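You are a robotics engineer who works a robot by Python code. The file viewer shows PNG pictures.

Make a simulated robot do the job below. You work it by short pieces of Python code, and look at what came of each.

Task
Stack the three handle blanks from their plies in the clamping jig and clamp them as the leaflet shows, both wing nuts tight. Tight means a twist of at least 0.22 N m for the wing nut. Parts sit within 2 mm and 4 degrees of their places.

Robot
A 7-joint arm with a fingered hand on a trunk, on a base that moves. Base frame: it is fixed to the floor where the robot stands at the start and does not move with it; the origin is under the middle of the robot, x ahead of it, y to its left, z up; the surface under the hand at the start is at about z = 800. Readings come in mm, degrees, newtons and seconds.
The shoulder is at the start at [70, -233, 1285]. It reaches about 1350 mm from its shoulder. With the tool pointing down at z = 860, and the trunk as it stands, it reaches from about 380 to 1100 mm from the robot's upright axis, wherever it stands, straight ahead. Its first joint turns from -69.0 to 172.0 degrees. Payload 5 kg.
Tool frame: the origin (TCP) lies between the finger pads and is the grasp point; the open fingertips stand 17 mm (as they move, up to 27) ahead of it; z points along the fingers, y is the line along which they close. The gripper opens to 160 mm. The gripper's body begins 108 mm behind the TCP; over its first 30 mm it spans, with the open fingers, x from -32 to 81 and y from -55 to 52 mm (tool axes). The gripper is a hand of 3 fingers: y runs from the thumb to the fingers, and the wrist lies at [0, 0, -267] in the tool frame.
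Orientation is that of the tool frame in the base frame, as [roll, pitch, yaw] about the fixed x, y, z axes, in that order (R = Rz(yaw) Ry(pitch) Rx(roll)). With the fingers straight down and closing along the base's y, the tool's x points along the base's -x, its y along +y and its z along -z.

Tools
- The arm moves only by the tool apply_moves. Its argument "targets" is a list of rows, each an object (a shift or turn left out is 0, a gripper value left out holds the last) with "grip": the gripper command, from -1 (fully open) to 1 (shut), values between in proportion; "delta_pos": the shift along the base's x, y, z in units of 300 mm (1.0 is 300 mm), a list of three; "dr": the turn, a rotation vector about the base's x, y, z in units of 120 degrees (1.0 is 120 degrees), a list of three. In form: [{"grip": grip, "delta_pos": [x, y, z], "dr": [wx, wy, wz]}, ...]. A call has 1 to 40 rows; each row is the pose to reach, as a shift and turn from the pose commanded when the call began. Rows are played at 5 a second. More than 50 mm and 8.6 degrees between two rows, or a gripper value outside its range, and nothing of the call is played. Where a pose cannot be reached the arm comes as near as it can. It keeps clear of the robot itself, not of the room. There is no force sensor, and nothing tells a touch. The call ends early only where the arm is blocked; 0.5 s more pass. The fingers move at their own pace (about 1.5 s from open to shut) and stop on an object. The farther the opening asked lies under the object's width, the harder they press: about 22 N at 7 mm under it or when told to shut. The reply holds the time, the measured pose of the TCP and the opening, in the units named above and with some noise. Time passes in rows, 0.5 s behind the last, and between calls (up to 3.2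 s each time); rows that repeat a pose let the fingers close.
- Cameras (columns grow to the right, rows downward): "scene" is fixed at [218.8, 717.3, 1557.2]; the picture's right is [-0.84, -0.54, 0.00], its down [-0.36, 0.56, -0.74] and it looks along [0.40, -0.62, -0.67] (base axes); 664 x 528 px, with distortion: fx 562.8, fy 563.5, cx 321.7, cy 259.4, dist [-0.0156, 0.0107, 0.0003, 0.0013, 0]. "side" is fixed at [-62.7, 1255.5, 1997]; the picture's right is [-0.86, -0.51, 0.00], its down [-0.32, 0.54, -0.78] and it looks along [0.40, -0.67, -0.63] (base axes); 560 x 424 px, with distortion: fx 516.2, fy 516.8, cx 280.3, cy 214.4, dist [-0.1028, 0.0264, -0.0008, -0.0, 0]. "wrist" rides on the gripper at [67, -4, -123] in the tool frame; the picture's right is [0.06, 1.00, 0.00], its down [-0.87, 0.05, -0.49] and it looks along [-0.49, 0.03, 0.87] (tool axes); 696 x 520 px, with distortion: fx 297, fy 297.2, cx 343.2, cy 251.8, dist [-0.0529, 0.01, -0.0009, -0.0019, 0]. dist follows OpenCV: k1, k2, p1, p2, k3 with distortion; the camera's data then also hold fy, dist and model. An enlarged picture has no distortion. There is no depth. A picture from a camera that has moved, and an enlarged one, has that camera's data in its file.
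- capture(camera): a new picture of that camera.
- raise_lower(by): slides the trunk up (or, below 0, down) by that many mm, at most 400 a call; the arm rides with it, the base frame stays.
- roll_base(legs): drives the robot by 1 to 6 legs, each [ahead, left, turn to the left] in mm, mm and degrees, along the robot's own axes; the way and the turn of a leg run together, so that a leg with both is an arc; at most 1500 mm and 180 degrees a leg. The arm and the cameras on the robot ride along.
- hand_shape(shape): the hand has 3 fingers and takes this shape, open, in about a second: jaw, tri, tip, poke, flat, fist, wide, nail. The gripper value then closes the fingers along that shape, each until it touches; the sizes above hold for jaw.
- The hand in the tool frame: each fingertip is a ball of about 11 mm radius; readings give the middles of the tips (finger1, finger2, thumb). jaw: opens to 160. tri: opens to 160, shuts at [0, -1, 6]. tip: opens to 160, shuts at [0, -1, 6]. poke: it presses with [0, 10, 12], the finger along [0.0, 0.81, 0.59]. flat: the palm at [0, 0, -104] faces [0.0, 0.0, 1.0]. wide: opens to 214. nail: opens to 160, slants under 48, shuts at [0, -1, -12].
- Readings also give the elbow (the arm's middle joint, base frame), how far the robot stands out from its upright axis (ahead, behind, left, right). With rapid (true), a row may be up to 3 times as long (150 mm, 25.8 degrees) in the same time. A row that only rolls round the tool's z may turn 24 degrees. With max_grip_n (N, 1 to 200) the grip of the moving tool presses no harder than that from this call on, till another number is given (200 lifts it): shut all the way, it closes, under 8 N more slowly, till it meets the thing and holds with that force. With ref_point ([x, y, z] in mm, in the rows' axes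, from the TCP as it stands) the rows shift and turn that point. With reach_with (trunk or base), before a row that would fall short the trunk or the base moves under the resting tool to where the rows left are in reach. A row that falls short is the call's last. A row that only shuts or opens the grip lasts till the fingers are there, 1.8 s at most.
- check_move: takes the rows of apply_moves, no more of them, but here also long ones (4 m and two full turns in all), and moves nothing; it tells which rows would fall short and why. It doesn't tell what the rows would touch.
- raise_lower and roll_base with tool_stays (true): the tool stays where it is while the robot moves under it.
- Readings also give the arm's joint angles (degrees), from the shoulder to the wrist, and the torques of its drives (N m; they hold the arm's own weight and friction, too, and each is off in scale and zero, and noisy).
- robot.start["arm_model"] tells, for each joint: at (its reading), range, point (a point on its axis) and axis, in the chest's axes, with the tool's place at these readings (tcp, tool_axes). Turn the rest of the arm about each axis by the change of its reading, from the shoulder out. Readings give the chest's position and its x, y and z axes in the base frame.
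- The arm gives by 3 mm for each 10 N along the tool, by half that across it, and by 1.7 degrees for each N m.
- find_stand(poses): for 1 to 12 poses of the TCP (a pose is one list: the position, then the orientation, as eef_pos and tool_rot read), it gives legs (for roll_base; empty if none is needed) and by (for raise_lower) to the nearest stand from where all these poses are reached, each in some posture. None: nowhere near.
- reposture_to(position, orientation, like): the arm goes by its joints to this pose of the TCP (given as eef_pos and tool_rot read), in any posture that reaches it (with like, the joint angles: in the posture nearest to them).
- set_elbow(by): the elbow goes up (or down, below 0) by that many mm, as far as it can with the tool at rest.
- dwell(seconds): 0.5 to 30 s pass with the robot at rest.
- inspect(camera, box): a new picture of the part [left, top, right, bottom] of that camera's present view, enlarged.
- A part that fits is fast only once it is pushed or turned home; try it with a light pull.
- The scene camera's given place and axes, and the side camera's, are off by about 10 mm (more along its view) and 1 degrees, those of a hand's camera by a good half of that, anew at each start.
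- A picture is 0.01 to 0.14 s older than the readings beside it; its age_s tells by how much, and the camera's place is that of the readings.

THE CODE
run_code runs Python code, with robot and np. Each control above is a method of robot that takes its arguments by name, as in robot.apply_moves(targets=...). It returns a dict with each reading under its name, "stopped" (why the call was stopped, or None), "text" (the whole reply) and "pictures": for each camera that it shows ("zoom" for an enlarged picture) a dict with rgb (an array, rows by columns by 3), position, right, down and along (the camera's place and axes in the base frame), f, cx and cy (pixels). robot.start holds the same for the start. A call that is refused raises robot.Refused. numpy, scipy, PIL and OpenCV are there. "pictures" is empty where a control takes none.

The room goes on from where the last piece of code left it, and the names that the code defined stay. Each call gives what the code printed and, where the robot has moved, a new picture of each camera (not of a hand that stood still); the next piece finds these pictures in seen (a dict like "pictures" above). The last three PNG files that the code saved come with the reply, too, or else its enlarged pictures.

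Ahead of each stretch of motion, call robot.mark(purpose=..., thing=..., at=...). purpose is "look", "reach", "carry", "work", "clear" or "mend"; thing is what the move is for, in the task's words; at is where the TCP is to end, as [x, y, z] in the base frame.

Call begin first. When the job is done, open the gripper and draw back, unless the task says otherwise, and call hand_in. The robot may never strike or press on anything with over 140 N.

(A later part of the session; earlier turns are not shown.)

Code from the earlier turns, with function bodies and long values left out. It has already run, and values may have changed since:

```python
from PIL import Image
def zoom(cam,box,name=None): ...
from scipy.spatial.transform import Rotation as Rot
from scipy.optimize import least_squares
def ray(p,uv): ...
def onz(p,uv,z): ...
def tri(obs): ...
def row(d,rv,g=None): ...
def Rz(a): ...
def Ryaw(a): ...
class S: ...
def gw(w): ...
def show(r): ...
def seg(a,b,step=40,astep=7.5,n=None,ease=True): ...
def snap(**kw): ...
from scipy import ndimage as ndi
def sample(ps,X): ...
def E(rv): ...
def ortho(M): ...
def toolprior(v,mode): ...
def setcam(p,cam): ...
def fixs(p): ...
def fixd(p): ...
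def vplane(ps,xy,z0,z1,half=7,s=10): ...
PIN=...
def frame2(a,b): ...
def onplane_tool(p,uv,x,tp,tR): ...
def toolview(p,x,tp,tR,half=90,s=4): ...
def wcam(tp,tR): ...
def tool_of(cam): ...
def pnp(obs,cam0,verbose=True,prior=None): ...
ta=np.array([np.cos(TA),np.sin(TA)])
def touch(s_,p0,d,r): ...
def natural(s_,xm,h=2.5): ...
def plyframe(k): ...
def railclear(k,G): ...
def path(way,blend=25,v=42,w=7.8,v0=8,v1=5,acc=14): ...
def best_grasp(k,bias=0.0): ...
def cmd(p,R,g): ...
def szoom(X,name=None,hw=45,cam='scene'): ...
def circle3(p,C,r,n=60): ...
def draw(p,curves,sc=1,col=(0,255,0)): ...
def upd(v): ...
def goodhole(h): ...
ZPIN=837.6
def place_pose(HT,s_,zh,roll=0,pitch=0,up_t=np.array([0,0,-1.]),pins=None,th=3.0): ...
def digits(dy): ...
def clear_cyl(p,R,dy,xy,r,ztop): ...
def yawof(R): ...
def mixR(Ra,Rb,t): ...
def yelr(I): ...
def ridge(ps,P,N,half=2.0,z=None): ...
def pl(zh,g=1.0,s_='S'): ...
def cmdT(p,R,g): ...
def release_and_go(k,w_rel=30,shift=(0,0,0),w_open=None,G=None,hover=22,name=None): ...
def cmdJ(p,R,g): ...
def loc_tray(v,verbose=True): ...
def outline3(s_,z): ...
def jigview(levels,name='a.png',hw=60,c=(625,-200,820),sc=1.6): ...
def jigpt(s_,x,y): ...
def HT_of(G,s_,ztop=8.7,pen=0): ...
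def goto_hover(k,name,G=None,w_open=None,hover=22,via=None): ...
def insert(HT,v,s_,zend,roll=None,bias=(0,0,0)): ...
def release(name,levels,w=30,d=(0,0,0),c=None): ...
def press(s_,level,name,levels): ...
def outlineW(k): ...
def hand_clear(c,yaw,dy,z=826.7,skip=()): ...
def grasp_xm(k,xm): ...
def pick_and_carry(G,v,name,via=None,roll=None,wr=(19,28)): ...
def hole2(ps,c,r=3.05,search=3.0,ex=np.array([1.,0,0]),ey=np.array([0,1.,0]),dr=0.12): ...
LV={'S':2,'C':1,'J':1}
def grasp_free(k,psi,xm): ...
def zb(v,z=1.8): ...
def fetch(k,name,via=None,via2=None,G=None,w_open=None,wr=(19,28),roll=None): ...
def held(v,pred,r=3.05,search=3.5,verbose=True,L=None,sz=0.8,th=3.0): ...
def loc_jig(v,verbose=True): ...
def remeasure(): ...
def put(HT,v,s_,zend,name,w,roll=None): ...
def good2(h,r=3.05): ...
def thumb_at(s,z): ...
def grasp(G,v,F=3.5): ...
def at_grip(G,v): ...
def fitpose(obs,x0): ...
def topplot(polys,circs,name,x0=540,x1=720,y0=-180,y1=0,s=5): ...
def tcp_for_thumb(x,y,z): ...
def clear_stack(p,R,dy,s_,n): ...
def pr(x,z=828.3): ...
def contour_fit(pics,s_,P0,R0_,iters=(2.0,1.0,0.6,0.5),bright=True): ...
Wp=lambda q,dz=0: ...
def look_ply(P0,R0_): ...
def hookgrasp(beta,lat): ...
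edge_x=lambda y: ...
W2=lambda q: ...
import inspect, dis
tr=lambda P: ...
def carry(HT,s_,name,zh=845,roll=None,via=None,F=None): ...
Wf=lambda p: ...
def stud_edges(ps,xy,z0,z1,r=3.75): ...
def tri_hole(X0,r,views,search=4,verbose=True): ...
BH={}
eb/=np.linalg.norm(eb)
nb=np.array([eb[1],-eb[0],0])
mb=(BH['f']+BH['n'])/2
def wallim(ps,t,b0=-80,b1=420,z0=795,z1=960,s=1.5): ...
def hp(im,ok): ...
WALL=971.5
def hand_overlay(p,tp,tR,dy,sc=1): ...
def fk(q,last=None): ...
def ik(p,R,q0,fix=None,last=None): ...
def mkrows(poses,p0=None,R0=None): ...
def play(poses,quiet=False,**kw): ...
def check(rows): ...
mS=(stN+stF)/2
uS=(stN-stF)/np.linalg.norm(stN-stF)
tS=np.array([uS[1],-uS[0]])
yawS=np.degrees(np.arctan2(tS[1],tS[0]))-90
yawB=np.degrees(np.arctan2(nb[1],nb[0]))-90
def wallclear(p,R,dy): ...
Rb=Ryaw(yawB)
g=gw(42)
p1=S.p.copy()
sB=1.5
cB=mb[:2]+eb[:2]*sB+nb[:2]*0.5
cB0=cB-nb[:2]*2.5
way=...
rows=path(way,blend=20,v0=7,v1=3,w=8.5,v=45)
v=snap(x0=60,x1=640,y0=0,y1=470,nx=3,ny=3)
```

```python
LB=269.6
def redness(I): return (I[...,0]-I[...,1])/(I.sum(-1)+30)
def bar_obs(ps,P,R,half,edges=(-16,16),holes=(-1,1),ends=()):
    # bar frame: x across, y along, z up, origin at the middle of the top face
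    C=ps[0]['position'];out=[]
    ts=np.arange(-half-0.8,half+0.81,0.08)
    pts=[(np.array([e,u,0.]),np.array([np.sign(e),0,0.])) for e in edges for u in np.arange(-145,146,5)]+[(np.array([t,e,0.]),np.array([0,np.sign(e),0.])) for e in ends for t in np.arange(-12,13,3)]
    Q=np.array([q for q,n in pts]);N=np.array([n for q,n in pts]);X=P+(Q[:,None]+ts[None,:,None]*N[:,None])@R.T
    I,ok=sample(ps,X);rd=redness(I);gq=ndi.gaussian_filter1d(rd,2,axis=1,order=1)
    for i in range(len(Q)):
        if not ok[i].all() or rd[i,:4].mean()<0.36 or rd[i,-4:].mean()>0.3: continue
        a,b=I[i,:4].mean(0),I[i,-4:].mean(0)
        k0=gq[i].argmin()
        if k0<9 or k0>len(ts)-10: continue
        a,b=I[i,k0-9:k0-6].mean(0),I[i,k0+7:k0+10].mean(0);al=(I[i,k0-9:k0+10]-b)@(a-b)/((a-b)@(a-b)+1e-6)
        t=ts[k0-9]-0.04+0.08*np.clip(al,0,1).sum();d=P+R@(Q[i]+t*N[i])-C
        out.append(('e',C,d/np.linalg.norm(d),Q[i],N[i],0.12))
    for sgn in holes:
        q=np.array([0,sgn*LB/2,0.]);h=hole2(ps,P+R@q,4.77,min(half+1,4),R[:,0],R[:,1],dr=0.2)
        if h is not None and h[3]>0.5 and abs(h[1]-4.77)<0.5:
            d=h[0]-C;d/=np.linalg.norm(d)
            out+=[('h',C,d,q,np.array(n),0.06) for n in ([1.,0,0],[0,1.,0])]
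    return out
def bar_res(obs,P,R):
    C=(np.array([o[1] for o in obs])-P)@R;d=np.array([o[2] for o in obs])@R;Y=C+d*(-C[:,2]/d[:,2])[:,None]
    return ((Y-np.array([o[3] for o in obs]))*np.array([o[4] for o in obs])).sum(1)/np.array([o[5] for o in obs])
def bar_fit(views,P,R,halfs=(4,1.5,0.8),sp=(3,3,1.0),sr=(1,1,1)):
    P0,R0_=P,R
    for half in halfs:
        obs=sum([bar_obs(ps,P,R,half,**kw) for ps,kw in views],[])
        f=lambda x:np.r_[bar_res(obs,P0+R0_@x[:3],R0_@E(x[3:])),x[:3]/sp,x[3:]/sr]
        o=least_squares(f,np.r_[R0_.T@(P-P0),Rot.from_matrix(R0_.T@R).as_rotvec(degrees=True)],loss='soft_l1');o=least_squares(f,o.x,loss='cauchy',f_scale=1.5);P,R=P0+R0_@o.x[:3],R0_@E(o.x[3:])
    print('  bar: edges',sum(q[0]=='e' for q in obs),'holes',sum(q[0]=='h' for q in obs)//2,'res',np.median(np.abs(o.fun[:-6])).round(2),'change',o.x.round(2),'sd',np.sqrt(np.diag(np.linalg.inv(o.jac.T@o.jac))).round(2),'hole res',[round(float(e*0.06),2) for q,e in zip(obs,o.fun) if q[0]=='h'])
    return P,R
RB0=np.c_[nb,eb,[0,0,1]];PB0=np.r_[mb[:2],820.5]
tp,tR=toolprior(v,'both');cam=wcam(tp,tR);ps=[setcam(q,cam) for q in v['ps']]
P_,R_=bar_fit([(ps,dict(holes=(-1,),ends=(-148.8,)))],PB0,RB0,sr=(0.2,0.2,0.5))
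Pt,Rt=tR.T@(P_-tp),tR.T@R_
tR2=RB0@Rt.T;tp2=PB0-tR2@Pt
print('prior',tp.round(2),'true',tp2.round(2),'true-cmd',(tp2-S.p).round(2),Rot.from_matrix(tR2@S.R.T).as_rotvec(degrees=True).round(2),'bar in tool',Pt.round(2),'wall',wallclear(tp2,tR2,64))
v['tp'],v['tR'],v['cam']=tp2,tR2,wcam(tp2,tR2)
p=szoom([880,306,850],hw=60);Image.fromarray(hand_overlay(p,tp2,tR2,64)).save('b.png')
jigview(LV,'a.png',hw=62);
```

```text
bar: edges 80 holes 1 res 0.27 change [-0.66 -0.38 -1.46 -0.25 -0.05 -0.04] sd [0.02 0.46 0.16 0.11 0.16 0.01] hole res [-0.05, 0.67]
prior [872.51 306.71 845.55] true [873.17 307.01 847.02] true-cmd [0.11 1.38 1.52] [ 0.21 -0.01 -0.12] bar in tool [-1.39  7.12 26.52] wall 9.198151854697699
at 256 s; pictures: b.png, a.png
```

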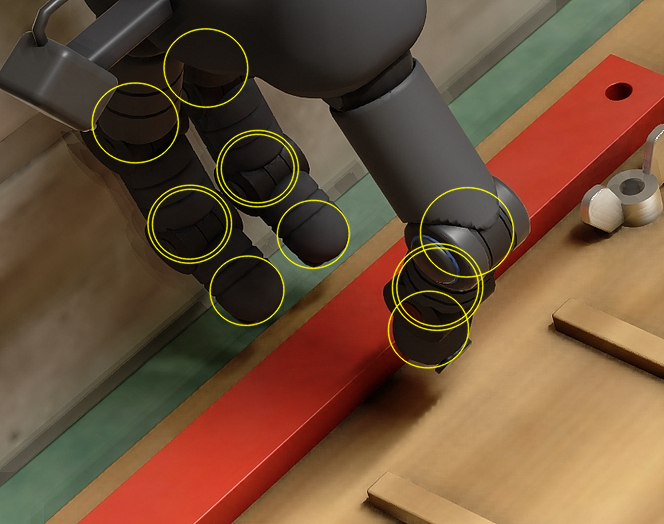

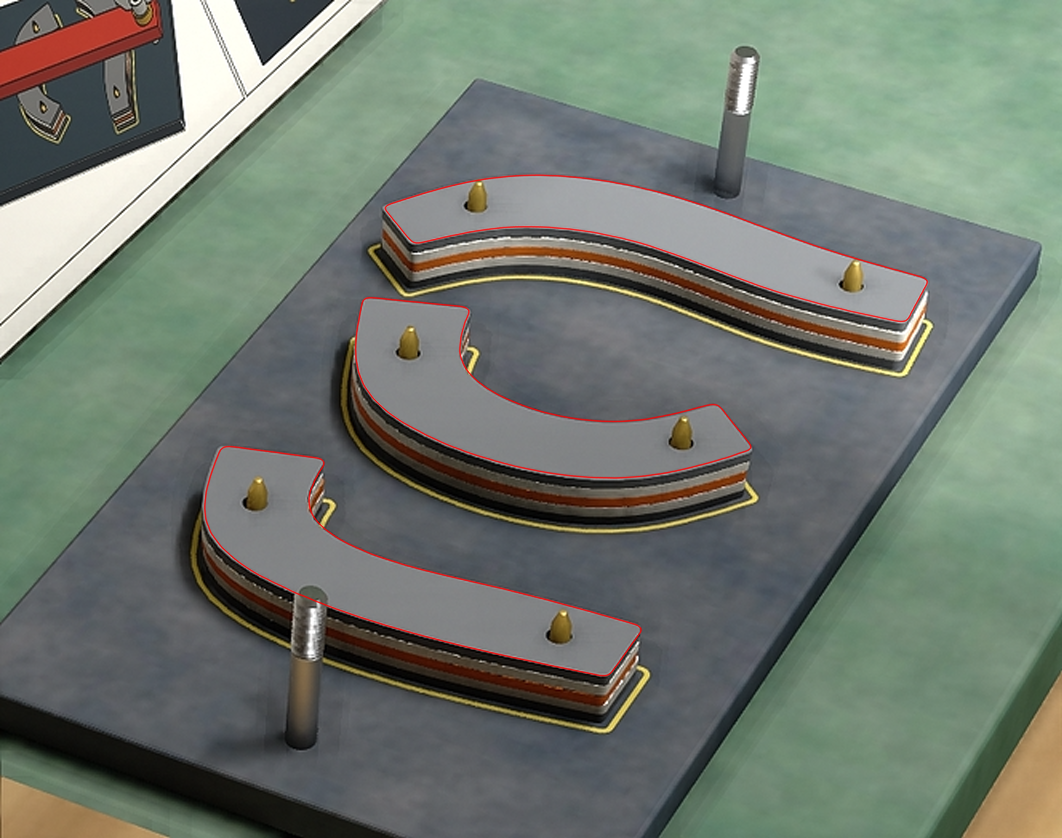

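```python
upd(v);S.off=np.array([0.3,1.4,1.3]);S.roff=E([0.1,0,-0.12]);g=S.g
rows=[cmd([*(cB0-nb[:2]*o),z],Rb,g) for o,z in ((1.5,843),(0,837.5),(0,832),(0,828.3))]
rows+=[cmd([*(cB0+nb[:2]*1.2),826.5],Rb,gw(37))]+[cmd([*cB,826.0],Rb,1.0)]*3
r=play(rows,max_grip_n=12)
v=snap(x0=200,x1=500,y0=0,y1=470,nx=2,ny=4)
tp,tR=toolprior(v,'both');ps=[setcam(q,wcam(tp,tR)) for q in v['ps']]
zs_=[szoom(BH[k],hw=16) for k in 'nf']
PB,RB=bar_fit([([zs_[0]],dict(holes=(-1,),edges=())),([zs_[1]],dict(holes=(1,),edges=()))],PB0,RB0,halfs=(3,1),sp=(3,3,0.05),sr=(0.02,0.02,2))
P_,R_=bar_fit([(ps,dict(holes=(-1,),ends=(-148.8,)))],PB,RB,sr=(0.2,0.2,0.5))
Pt,Rt=tR.T@(P_-tp),tR.T@R_
tR2=RB@Rt.T;tp2=PB-tR2@Pt
print('prior',tp.round(2),'true',tp2.round(2),'true-cmd',(tp2-S.p).round(2),'bar in tool',Pt.round(2),Rot.from_matrix(Rt@RB0.T@Rb).as_rotvec(degrees=True).round(2))
BAR0=(Pt,Rt)
szoom([880,306,835],'a.png',40);
```

```text
t 258.1 pos [879.8, 307.2, 826.7] err [-0.6  1.1  2. ] [-0.21  0.08  0.09] w 31.2 tips [[15.1, 24.4, 5.4], [-14.8, 24.2, 5.3], [0.0, -24.6, 3.6]] stopped None
   q [90.9, -21.6, -115.6, 36.3, -74.8, 20.8, 146.6] tq [57.06, 2.05, 13.3, -7.12, -0.01, -0.32, 0.33]
Traceback (most recent call last):
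  File "code121", line 9, in <module>
    PB,RB=bar_fit([([zs_[0]],dict(holes=(-1,),edges=())),([zs_[1]],dict(holes=(1,),edges=()))],PB0,RB0,halfs=(3,1),sp=(3,3,0.05),sr=(0.02,0.02,2))
          ~~~~~~~^^^^^^^^^^^^^^^^^^^^^^^^^^^^^^^^^^^^^^^^^^^^^^^^^^^^^^^^^^^^^^^^^^^^^^^^^^^^^^^^^^^^^^^^^^^^^^^^^^^^^^^^^^^^^^^^^^^^^^^^^^^^^^^^^
  File "code120", line 31, in bar_fit
    obs=sum([bar_obs(ps,P,R,half,**kw) for ps,kw in views],[])
             ~~~~~~~^^^^^^^^^^^^^^^^^^
  File "code120", line 9, in bar_obs
    Q=np.array([q for q,n in pts]);N=np.array([n for q,n in pts]);X=P+(Q[:,None]+ts[None,:,None]*N[:,None])@R.T
                                                                                 ~~~~~~~~~~~~~~~^~~~~~~~~~
ValueError: operands could not be broadcast together with shapes (1,96,1) (0,1)
at 258 s; pictures: scene, wrist, side, 890_zoom.png, 891_zoom.png, 892_zoom.png
```

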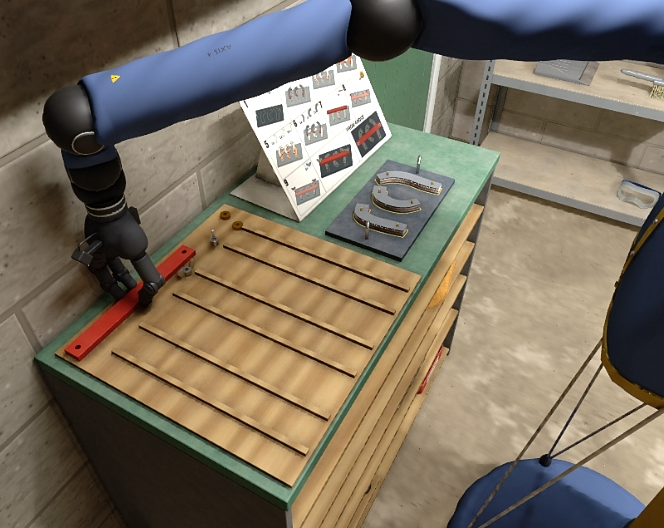

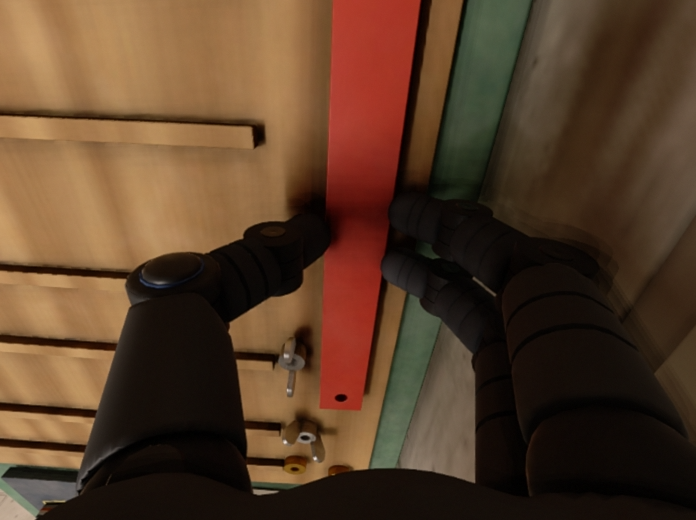

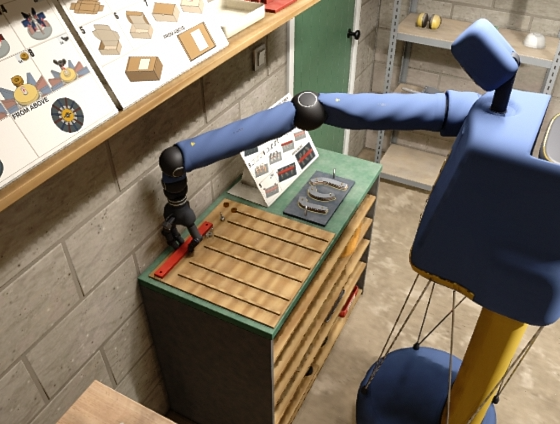

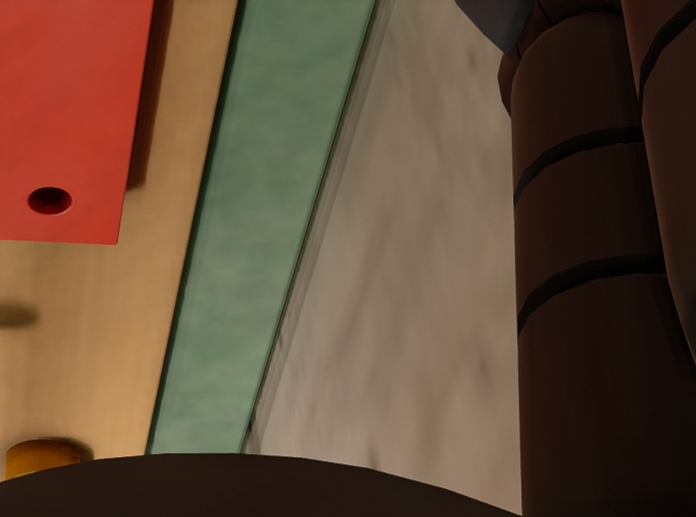

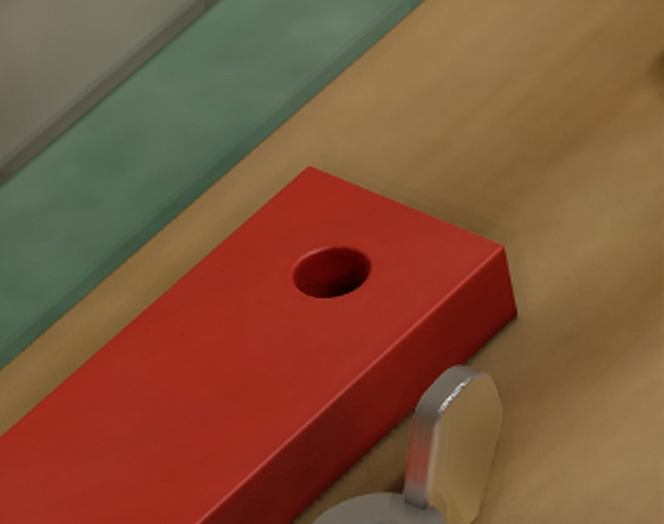

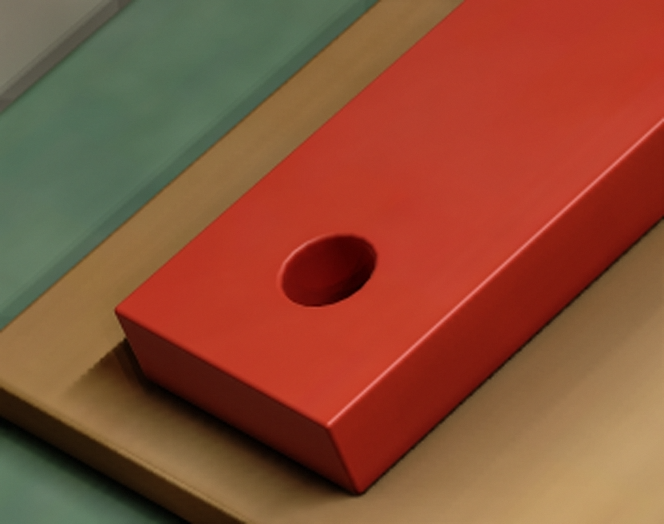

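```python
_bo=bar_obs
def bar_obs(ps,P,R,half,edges=(-16,16),holes=(-1,1),ends=()):
    if len(edges) or len(ends): return _bo(ps,P,R,half,edges,holes,ends)
    return [o for o in _bo(ps,P,R,half,(16,),holes,()) if o[0]=='h']
PB,RB=bar_fit([([zs_[0]],dict(holes=(-1,),edges=())),([zs_[1]],dict(holes=(1,),edges=()))],PB0,RB0,halfs=(3,1),sp=(3,3,0.05),sr=(0.02,0.02,2))
P_,R_=bar_fit([(ps,dict(holes=(-1,),ends=(-148.8,)))],PB,RB,sr=(0.2,0.2,0.5))
Pt,Rt=tR.T@(P_-tp),tR.T@R_
tR2=RB@Rt.T;tp2=PB-tR2@Pt
print('prior',tp.round(2),'true',tp2.round(2),'true-cmd',(tp2-S.p).round(2),'bar in tool',Pt.round(2),Rot.from_matrix(Rt@RB0.T@Rb).as_rotvec(degrees=True).round(2))
BAR0=(Pt,Rt)
p=szoom([880,306,828],hw=26)
tips=np.array(S.last['fingertips'])
im=draw(dict(p,rgb=np.clip(p['rgb']*1.6,0,255).astype(np.uint8)),[circle3(p,tp2+tR2@t,r) for t,r in zip(tips,(11,11,12))],1.4,(255,255,0));Image.fromarray(im).save('a.png')
p=setcam(zoom('wrist',[270,170,450,305]),wcam(tp2,tR2))
im=draw(dict(p,rgb=np.clip(p['rgb']*2.0,0,255).astype(np.uint8)),[circle3(p,tp2+tR2@t,r) for t,r in zip(tips,(11,11,12))],1.4,(255,255,0));Image.fromarray(im).save('b.png')
```

```text
bar: edges 0 holes 2 res 0.15 change [ 0.71  0.17  0.   -0.01  0.   -0.03] sd [0.06 0.05 0.05 0.02 0.02 0.02] hole res [0.0, -0.02, 0.0, 0.02]
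  bar: edges 50 holes 1 res 0.29 change [-1.02 -0.99 -1.7  -0.11 -0.01 -0.03] sd [0.02 0.49 0.23 0.12 0.14 0.01] hole res [-0.04, 0.75]
prior [880.1  306.55 827.11] true [881.06 307.59 828.81] true-cmd [0.61 1.45 4.11] bar in tool [-1.33 -0.09  8.31] [-0.1   0.12  0.29]
at 258 s; pictures: a.png, b.png
```

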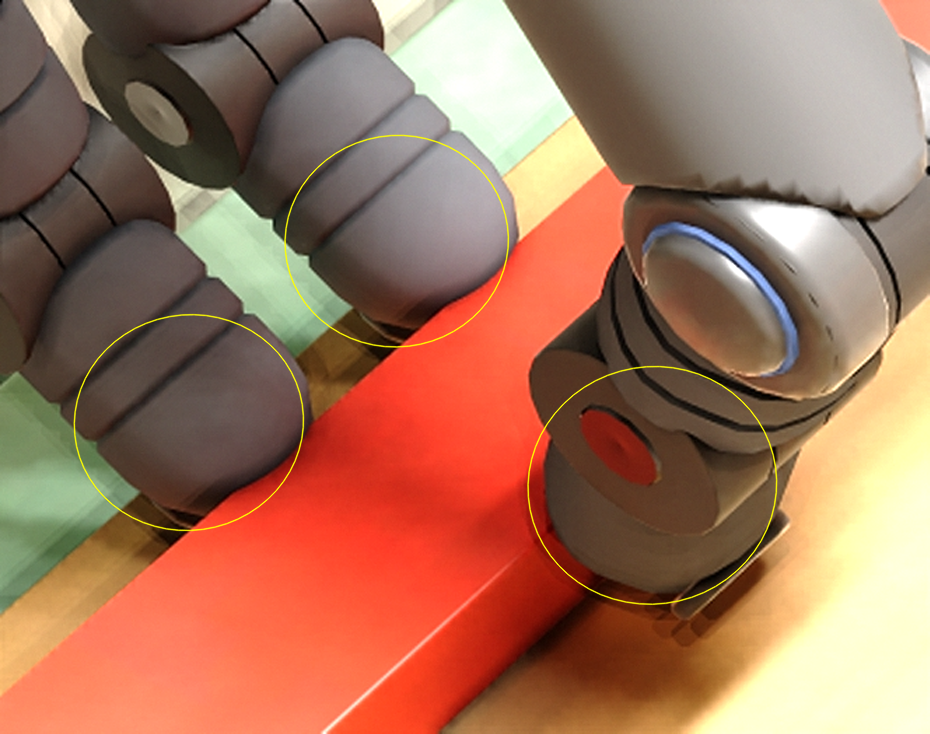

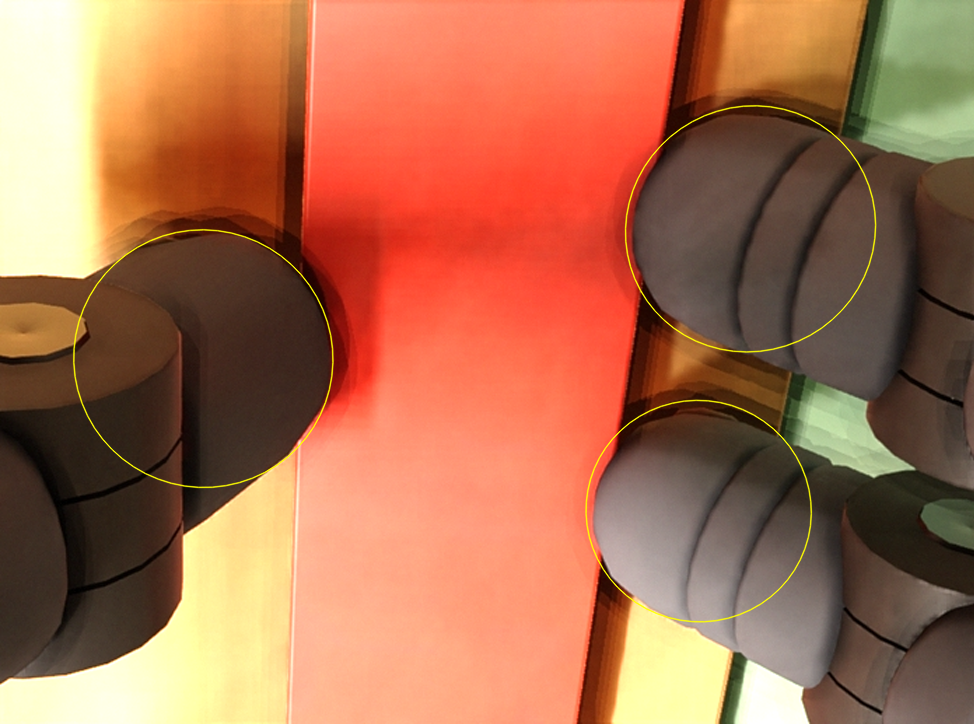

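```python
def bar_in_hand(v,Pt,Rt,verbose=True):
    ps=[setcam(q,wcam(np.zeros(3),np.eye(3))) for q in v['ps']]
    P,R=bar_fit([(ps,dict(holes=(-1,),ends=(-148.8,)))],Pt,Rt,sr=(1,1,1),sp=(3,3,3))
    print('  in tool',P.round(2),'turn',Rot.from_matrix(Rt.T@R).as_rotvec(degrees=True).round(2));return P,R
BAR0=bar_in_hand(v,*BAR0)
robot.mark(purpose='carry',thing='red clamp bar',at=[*(mS+uS*1.5).round(1).tolist(),849])
p0=S.p.copy()
r=play([(p0+[0,0,3],S.R,1.0),(p0+[-1,0,9],S.R,1.0)],max_grip_n=8)
v=snap(x0=200,x1=500,y0=0,y1=470,nx=2,ny=4)
BAR1=bar_in_hand(v,*BAR0)
szoom([882,305,820],'a.png',95);
```

```text
bar: edges 49 holes 1 res 0.28 change [-0.    0.04 -0.14 -0.06 -0.02  0.  ] sd [0.02 0.53 0.22 0.14 0.19 0.01] hole res [-0.05, 0.73]
  in tool [-1.3  -0.1   8.44] turn [-0.06 -0.02  0.  ]
t 259.0 pos [880.0, 308.5, 835.4] err [0.6 2.4 1.7] [-0.21  0.08  0.09] w 24.2 tips [[14.8, 20.6, 4.6], [-15.7, 19.5, 5.9], [0.5, -19.9, 2.5]] stopped None
   q [91.5, -21.4, -115.0, 37.1, -75.2, 20.6, 146.9] tq [58.39, 0.88, 14.06, -6.83, -0.01, 0.2, 0.48]
  bar: edges 45 holes 1 res 0.28 change [ 0.46 -0.23 -7.7   0.08  0.07 -0.02] sd [0.03 0.52 0.36 0.19 0.2  0.01] hole res [-0.05, 0.72]
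  in tool [-1.52  0.38 16.14] turn [ 0.08  0.07 -0.02]
at 259 s; pictures: scene, wrist, side, a.png
```

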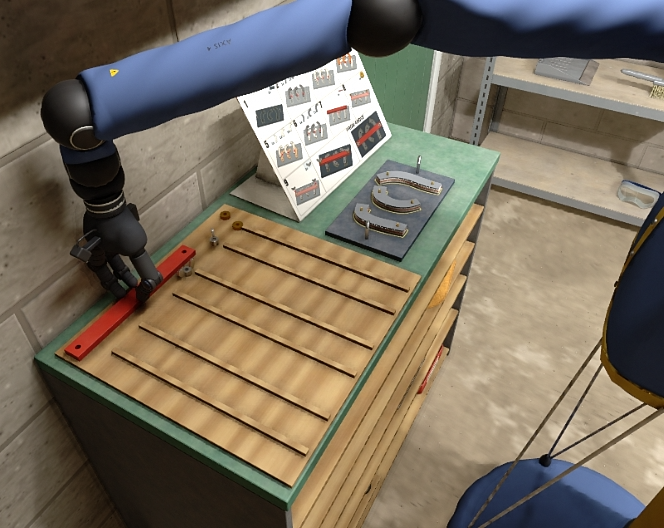

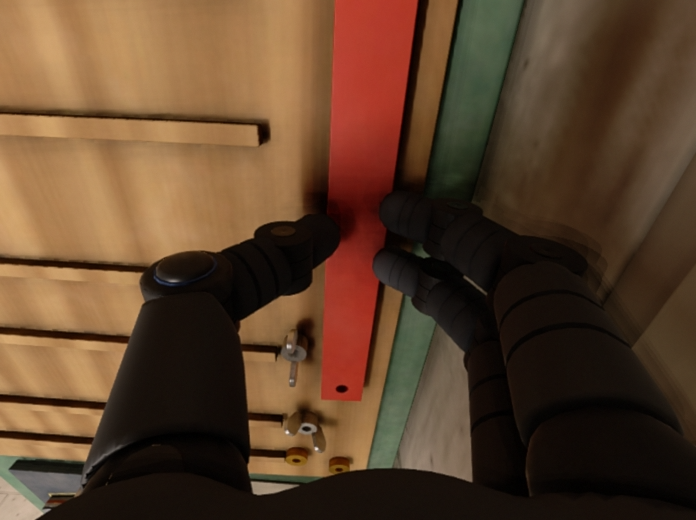

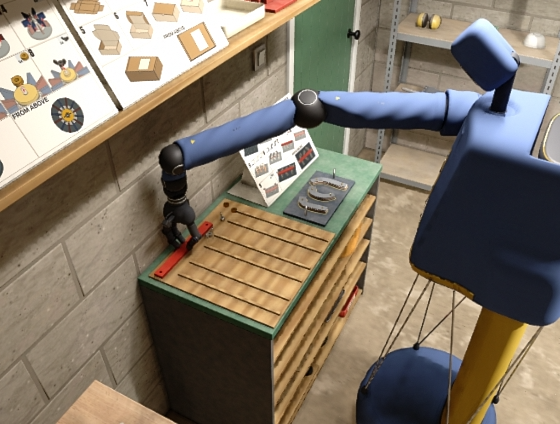

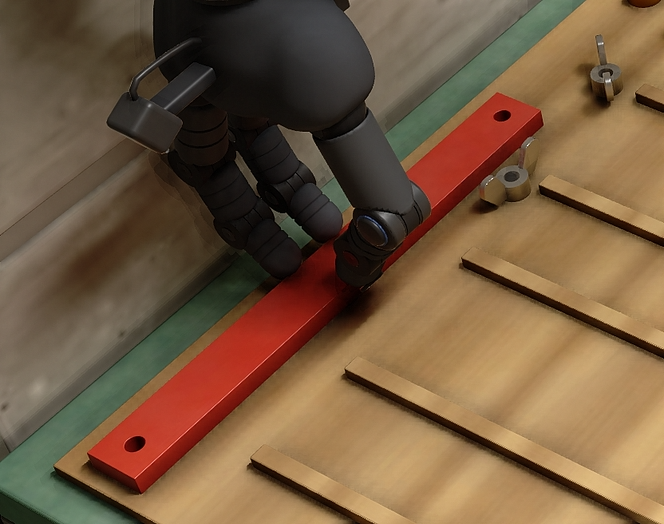

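```python
print(set(l[3]['shape'] for l in S.log))
zs_=[szoom(BH[k],hw=16) for k in 'nf']
PB,RB=bar_fit([([zs_[0]],dict(holes=(-1,),edges=())),([zs_[1]],dict(holes=(1,),edges=()))],PB0,RB0,halfs=(3,1),sp=(3,3,0.05),sr=(0.02,0.02,2))
S.off=np.array([0.6,1.6,1.8]);g=gw(42)
c=PB[:2]+eb[:2]*1.5-nb[:2]*2.2
print('wall',wallclear(np.r_[c,828],Rb,64))
c2=c-nb[:2]*20.0;R2=Ryaw(yawB+5.2);ztp=828.6
robot.mark(purpose='mend',thing='red clamp bar',at=[*c2.round(1).tolist(),ztp])
rows=[cmd([*c,837],Rb,gw(36)),cmd([*c,836],Rb,g),cmd([*c,832],Rb,g),cmd([*c,ztp+0.3],Rb,g)]
for t in (0.12,0.35,0.6,0.82,0.95,1.0): rows.append(cmd([*(c+(c2-c)*t),ztp],mixR(Rb,R2,t),g))
c3=c2-nb[:2]*16
rows+=[cmd([*(c2+nb[:2]*1.0),836],R2,g),cmd([*(c2-nb[:2]*1),848],R2,g),cmd([*(c2-nb[:2]*11),857],R2,g),cmd([*c3,860],R2,g)]
print(WALL-c3@ta)
r=play(rows)
szoom([872,305,820],'a.png',95);
```

```text
{'tip', 'jaw'}
  bar: edges 0 holes 2 res 0.18 change [ 0.87 -0.04  0.01 -0.01  0.   -0.03] sd [0.06 0.06 0.05 0.02 0.02 0.02] hole res [0.0, -0.02, 0.0, 0.02]
wall 3.5899456457524366
110.57235332526727
t 262.6 pos [842.4, 303.6, 859.6] err [0.  0.1 1.4] [ 0.   -0.02 -0.21] w 42.0 tips [[14.4, 31.5, 6.6], [-14.3, 32.4, 5.7], [0.0, -32.3, 5.7]] stopped None
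   q [94.6, -16.2, -111.2, 51.3, -74.9, 17.0, 150.1] tq [58.49, 2.9, 17.18, -6.28, -0.08, 0.21, 0.5]
at 263 s; pictures: scene, wrist, side, a.png
```

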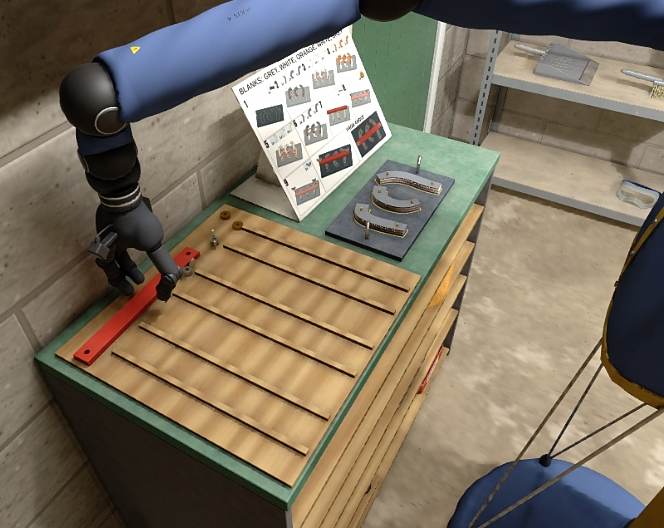

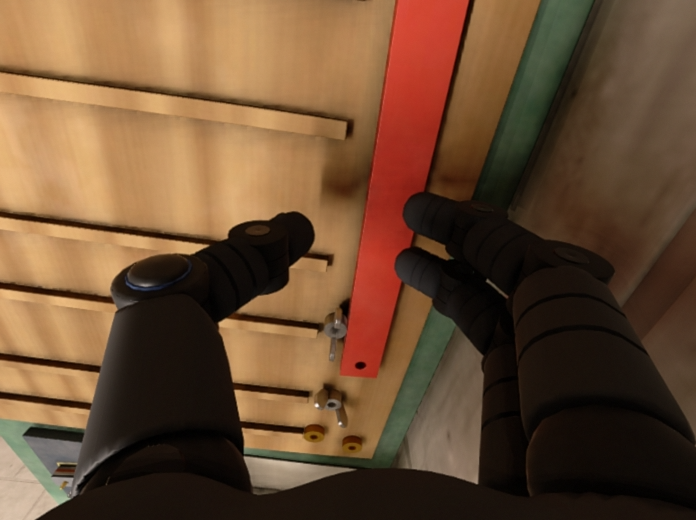

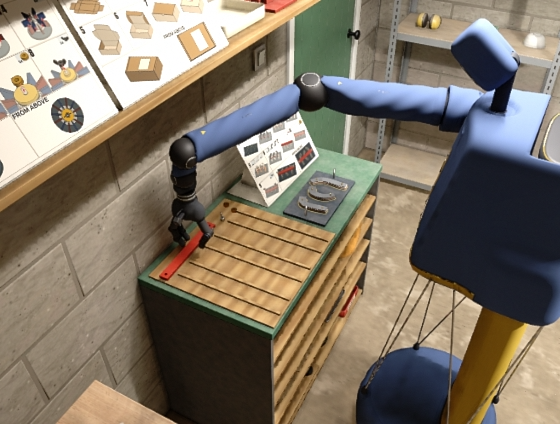

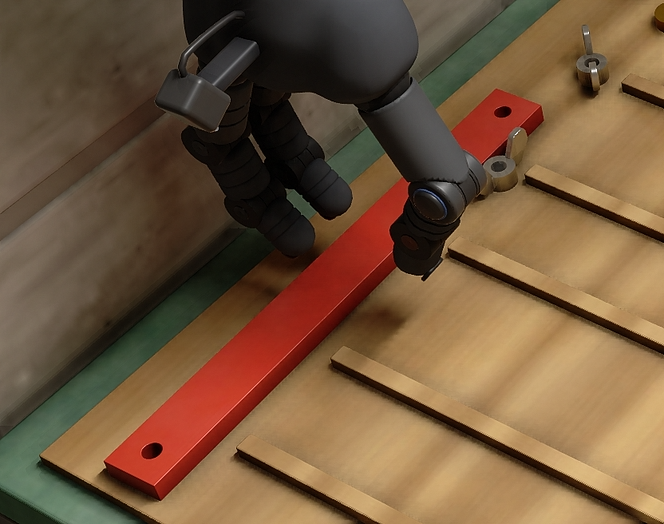

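```python
PBg=PB-nb*18;RBg=Rz(5.2)@RB if Rz(90).shape==(3,3) else None
RBg=E([0,0,5.2])@RB
zs_=[szoom(PBg+RBg@[0,s*LB/2,0],hw=18) for s in (-1,1)]
PB,RB=bar_fit([([zs_[0]],dict(holes=(-1,),edges=())),([zs_[1]],dict(holes=(1,),edges=()))],PBg,RBg,halfs=(3,3,1),sp=(5,5,0.05),sr=(0.02,0.02,3))
print(PB,np.degrees(np.arctan2(RB[1,0],RB[0,0])),WALL-PB[:2]@ta)
robot.mark(purpose='reach',thing='red clamp bar',at=[*PB[:2].round(1).tolist(),815])
r=robot.hand_shape(shape='nail');S.last=r;S.g=-1.0;show(r)
r=play([(S.p,S.R,gw(43))])
szoom(S.p+[0,0,35],'a.png',55);szoom(S.p+[0,0,35],'b.png',40,cam='side');
```

```text
Traceback (most recent call last):
  File "code125", line 5, in <module>
    PB,RB=bar_fit([([zs_[0]],dict(holes=(-1,),edges=())),([zs_[1]],dict(holes=(1,),edges=()))],PBg,RBg,halfs=(3,3,1),sp=(5,5,0.05),sr=(0.02,0.02,3))
          ~~~~~~~^^^^^^^^^^^^^^^^^^^^^^^^^^^^^^^^^^^^^^^^^^^^^^^^^^^^^^^^^^^^^^^^^^^^^^^^^^^^^^^^^^^^^^^^^^^^^^^^^^^^^^^^^^^^^^^^^^^^^^^^^^^^^^^^^^^
  File "code120", line 33, in bar_fit
    o=least_squares(f,np.r_[R0_.T@(P-P0),Rot.from_matrix(R0_.T@R).as_rotvec(degrees=True)],loss='soft_l1');o=least_squares(f,o.x,loss='cauchy',f_scale=1.5);P,R=P0+R0_@o.x[:3],R0_@E(o.x[3:])
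  File "code120", line 32, in <lambda>
    f=lambda x:np.r_[bar_res(obs,P0+R0_@x[:3],R0_@E(x[3:])),x[:3]/sp,x[3:]/sr]
                     ~~~~~~~^^^^^^^^^^^^^^^^^^^^^^^^^^^^^^^
  File "code120", line 26, in bar_res
    C=(np.array([o[1] for o in obs])-P)@R;d=np.array([o[2] for o in obs])@R;Y=C+d*(-C[:,2]/d[:,2])[:,None]
       ~~~~~~~~~~~~~~~~~~~~~~~~~~~~~^~
ValueError: operands could not be broadcast together with shapes (0,) (3,)
at 263 s; pictures: 912_zoom.png, 913_zoom.png
```

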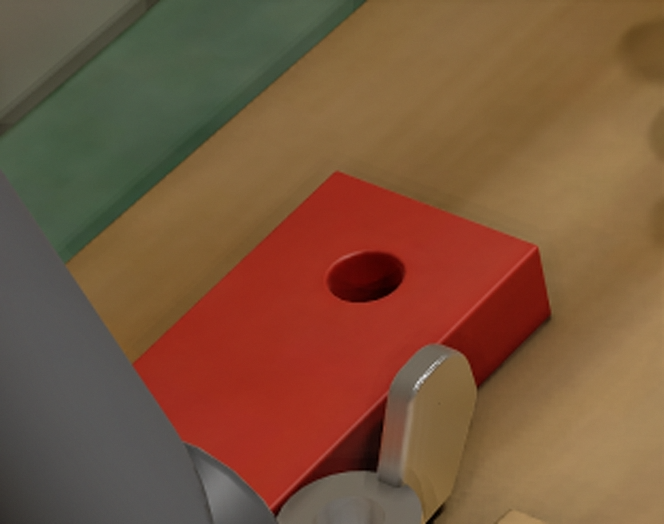

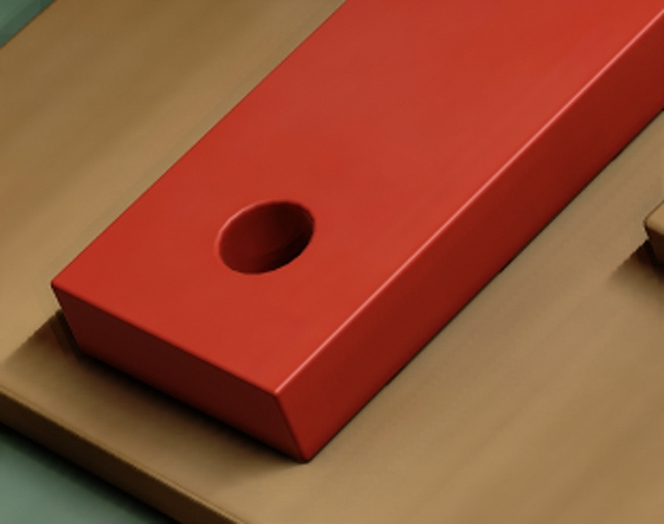

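```python
hn=onz(zs_[0],(366,277),820.5)[0];hf=onz(zs_[1],(266,237),820.5)[0]
e_=(hf-hn)/np.linalg.norm(hf-hn);PBg=(hn+hf)/2;RBg=np.c_[[e_[1],-e_[0],0],e_,[0,0,1]]
PB,RB=bar_fit([([zs_[0]],dict(holes=(-1,),edges=())),([zs_[1]],dict(holes=(1,),edges=()))],PBg,RBg,halfs=(2,1),sp=(5,5,0.05),sr=(0.02,0.02,3))
print(PB,np.degrees(np.arctan2(RB[1,0],RB[0,0])),WALL-PB[:2]@ta)
robot.mark(purpose='reach',thing='red clamp bar',at=[*PB[:2].round(1).tolist(),815])
r=robot.hand_shape(shape='nail');S.last=r;S.g=-1.0;show(r)
r=play([(S.p,S.R,gw(43))])
szoom(S.p+[0,0,35],'a.png',55);szoom(S.p+[0,0,35],'b.png',40,cam='side');
```

```text
bar: edges 0 holes 2 res 0.12 change [ 0.05 -0.01  0.   -0.   -0.    0.02] sd [0.06 0.05 0.05 0.02 0.02 0.02] hole res [0.0, -0.01, 0.0, 0.01]
[865.65490345 305.2166907  820.50362261] 5.7627410425105134 87.95311424831107
t 263.5 pos [842.3, 303.7, 859.7] err [-0.1  0.2  1.5] [ 0.   -0.02 -0.21] w 158.6 tips [[14.2, 88.9, 7.4], [-14.8, 88.4, 6.5], [-0.4, -90.7, 4.7]] stopped None
   q [94.6, -16.3, -111.2, 51.2, -74.9, 17.1, 150.0] tq [59.45, 2.84, 17.39, -4.64, 0.05, 0.02, 0.35]
t 266.4 pos [842.3, 303.7, 859.7] err [-0.1  0.2  1.5] [ 0.   -0.02 -0.21] w 40.5 tips [[15.1, 30.1, -12.3], [-14.8, 29.7, -12.8], [-0.2, -32.7, -13.4]] stopped None
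   q [94.6, -16.3, -111.2, 51.2, -74.9, 17.1, 150.0] tq [58.81, 3.7, 16.98, -5.45, 0.18, 0.12, 0.39]
at 266 s; pictures: scene, wrist, side, a.png, b.png
```

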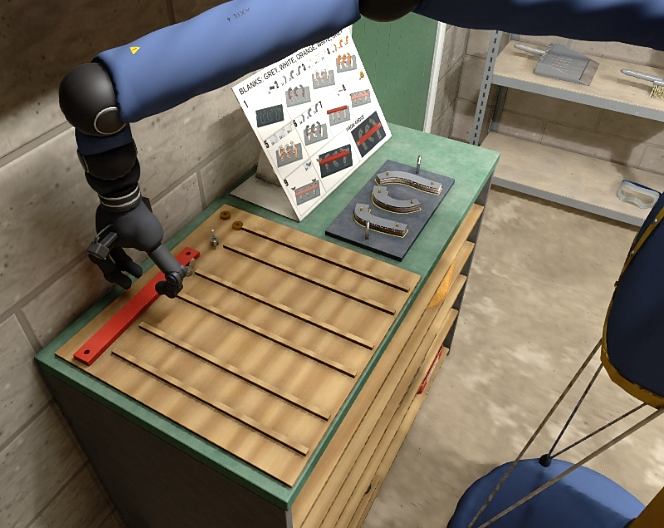

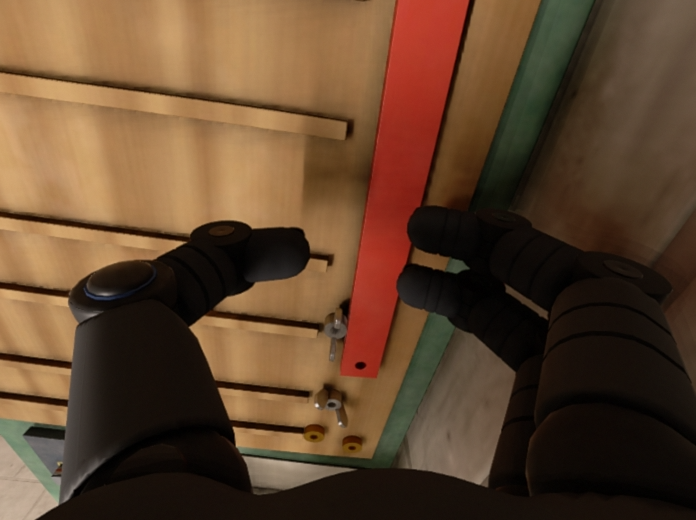

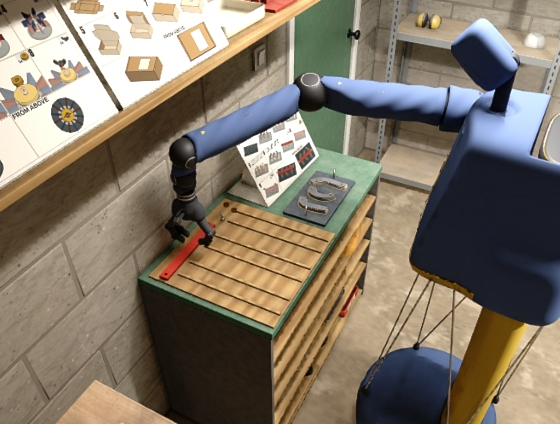

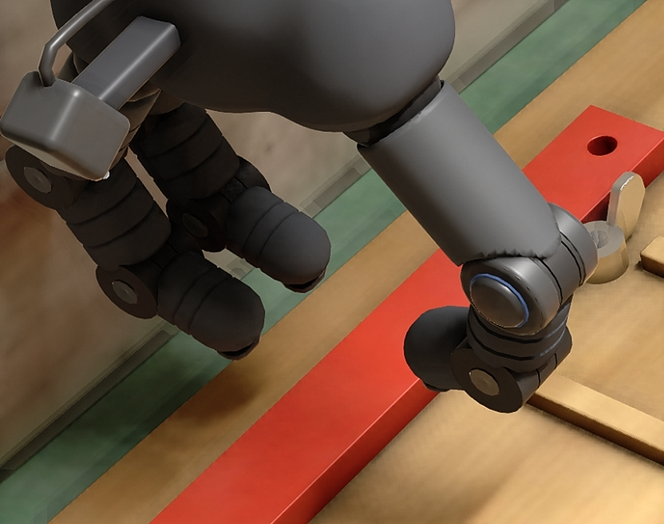

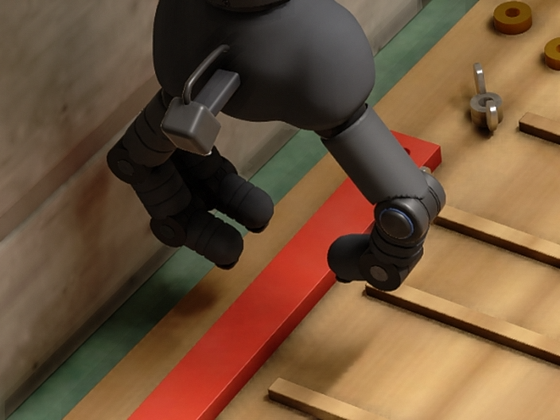

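```python
v=snap(x0=200,x1=500,y0=0,y1=470,nx=2,ny=4)
tp,tR=toolprior(v,'both');ps=[setcam(q,wcam(tp,tR)) for q in v['ps']]
P_,R_=bar_fit([(ps,dict(holes=(-1,),ends=(-148.8,)))],PB,RB,sr=(0.1,0.1,0.5),sp=(3,1,0.1))
Pt,Rt=tR.T@(P_-tp),tR.T@R_;tR2=RB@Rt.T;tp2=PB-tR2@Pt;print(tp,tp2,tp2-S.p)
v['tp'],v['tR'],v['cam']=tp2,tR2,wcam(tp2,tR2)
pS=szoom(S.p+[0,0,35],hw=55);pD=szoom(S.p+[0,0,35],hw=40,cam='side');pW=setcam(robot.capture(camera='wrist')['pictures']['wrist'],v['cam'])
T=lambda X:(tR2.T@(X-tp2)).round(1)
for nm,a,b in (('f1 PIP',(37,180),(624,268)),('f1 DIP',(123,290),(503,218)),('t PIP',(500,300),(120,278)),('t DIP',(484,381),(221,230))):
    X,e=tri([(pS,a),(pW,b)]);print(nm,T(X),e)
tips=np.array(S.last['fingertips'])
br=lambda p,k:dict(p,rgb=np.clip(255*(p['rgb']/255.)**0.55*k,0,255).astype(np.uint8))
pf=szoom(tp2+tR2@[0,32,-10],hw=20);pt=szoom(tp2+tR2@[0,-38,-10],hw=16);pw=setcam(zoom('wrist',[230,185,460,330]),v['cam'])
for nm,p in (('a',pf),('b',pt),('c',pw)):
    Image.fromarray(draw(br(p,1.2),[circle3(p,tp2+tR2@t,r) for t,r in zip(tips,(11,11,12))],1.3,(255,255,0))).save(nm+'.png')
```

```text
bar: edges 23 holes 1 res 0.79 change [-2.02 -0.2   0.05 -0.05 -0.04  0.19] sd [0.08 0.38 0.11 0.11 0.1  0.04] hole res [0.07, 0.68]
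[841.96081476 303.30551547 860.03934141] [843.97612078 303.74607858 860.01131604] [1.57813973 0.27725723 1.81131604]
f1 PIP [ 30.   67.9 -63.6] [array([-0. , -0.2]), array([-0.1, -0.2])]
f1 DIP [ 26.5  53.6 -23.8] [array([ 0.1, -0. ]), array([ 0., -0.])]
t PIP [ 13.6 -73.1 -58.5] [array([-1.1,  2.8]), array([-0.4,  2.7])]
t DIP [ 11.6 -57.6 -19.1] [array([-1.6,  2.4]), array([-0.4,  1.9])]
at 266 s; pictures: a.png, b.png, c.png
```

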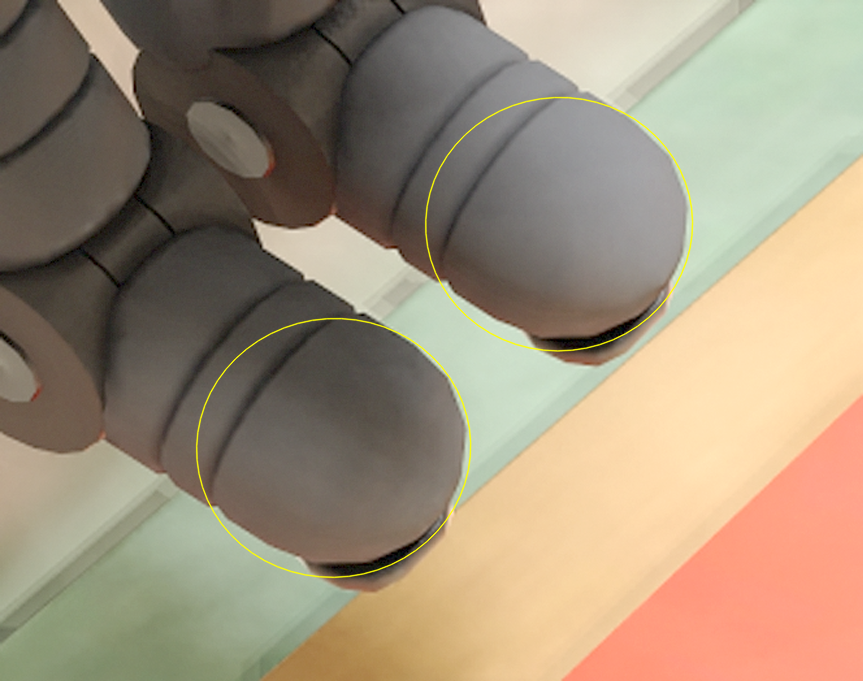

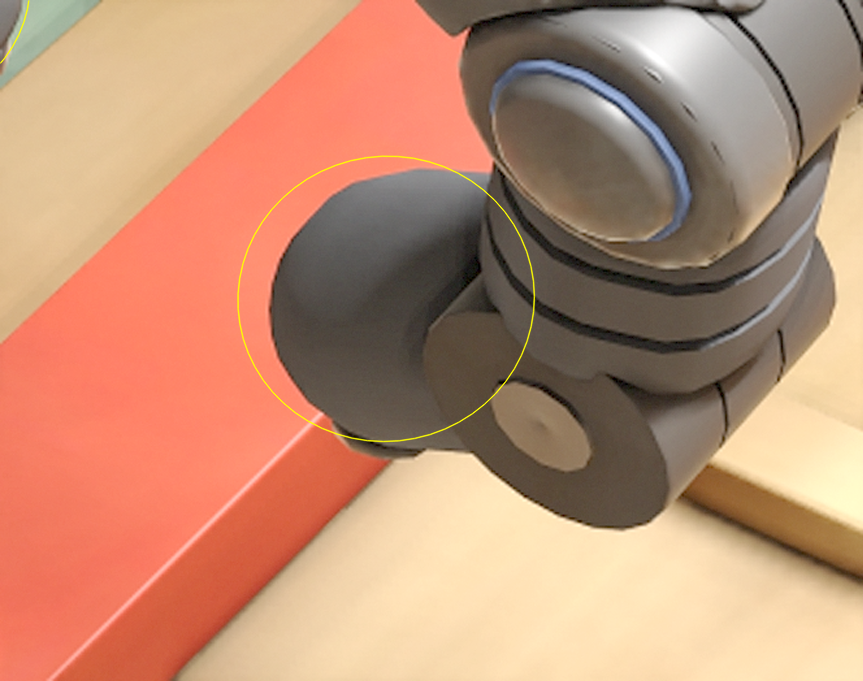

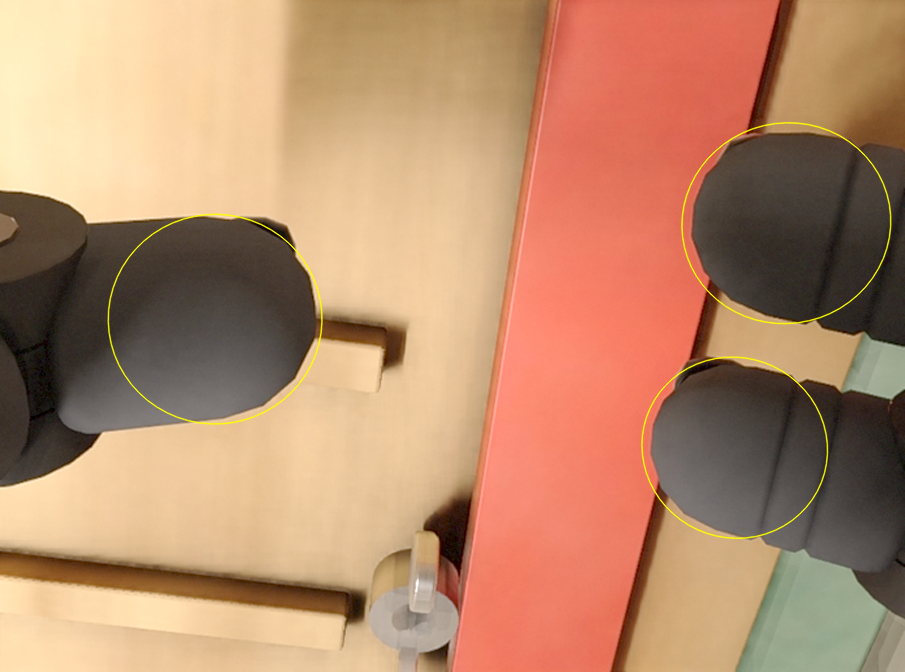

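```python
P_,R_=bar_fit([(ps,dict(holes=(-1,),edges=(16,),ends=(-148.8,)))],PB,RB,sr=(0.05,0.05,0.15),sp=(3,1,0.1))
Pt,Rt=tR.T@(P_-tp),tR.T@R_;tR2=RB@Rt.T;tp2=PB-tR2@Pt;print(tp,tp2,tp2-S.p)
def onx(p,uv,x):
    C=tR2.T@(p['position']-tp2);d=tR2.T@ray(p,uv)[0];return (C+d*(x-C[0])/d[0]).round(1)
s=lambda u,w:((u+0.5)/1.3-0.5,(w+0.5)/1.3-0.5)
print('f1 nail',onx(pf,s(412,568),15),onx(pf,s(375,590),19),onx(pf,s(447,530),11),' f2',onx(pf,s(633,345),-15))
print('t nail corner',[onx(pt,s(338,436),x) for x in (4,6,7)],[onx(pt,s(385,459),x) for x in (6,7)])
pw=setcam(pw,wcam(tp2,tR2))
X,e=tri([(pt,s(340,438)),(pw,s(288,228))]);print((tR2.T@(X-tp2)).round(1),e)
X,e=tri([(pf,s(597,364)),(pw,s(690,364))]);print((tR2.T@(X-tp2)).round(1),e)
print(tips)
```

```text
bar: edges 15 holes 1 res 0.38 change [-2.02 -0.42 -0.   -0.01 -0.    0.22] sd [0.14 0.21 0.1  0.05 0.05 0.06] hole res [0.04, 0.72]
[841.96081476 303.30551547 860.03934141] [843.93021677 304.00060698 860.04306792] [1.53223572 0.53178563 1.84306792]
f1 nail [15.  25.3  0.2] [19.  25.8 -0.6] [11.  24.4 -1.2]  f2 [-15.   25.2   0.1]
t nail corner [array([  4. , -27.6,   1.2]), array([  6. , -29.7,  -1.6]), array([  7. , -30.8,  -3. ])] [array([  6. , -34.4,  -0.8]), array([  7. , -35.4,  -2.2])]
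[  3.5 -26.7   2.9] [array([-2.7,  3.5]), array([-0.8,  2.8])]
[-11.   26.   -0.6] [array([-1.2,  1.6]), array([-0.3,  1.3])]
[[ 15.1  30.1 -12.3]
 [-14.8  29.7 -12.8]
 [ -0.2 -32.7 -13.4]]
at 266 s; pictures: none, as the robot has not moved
```

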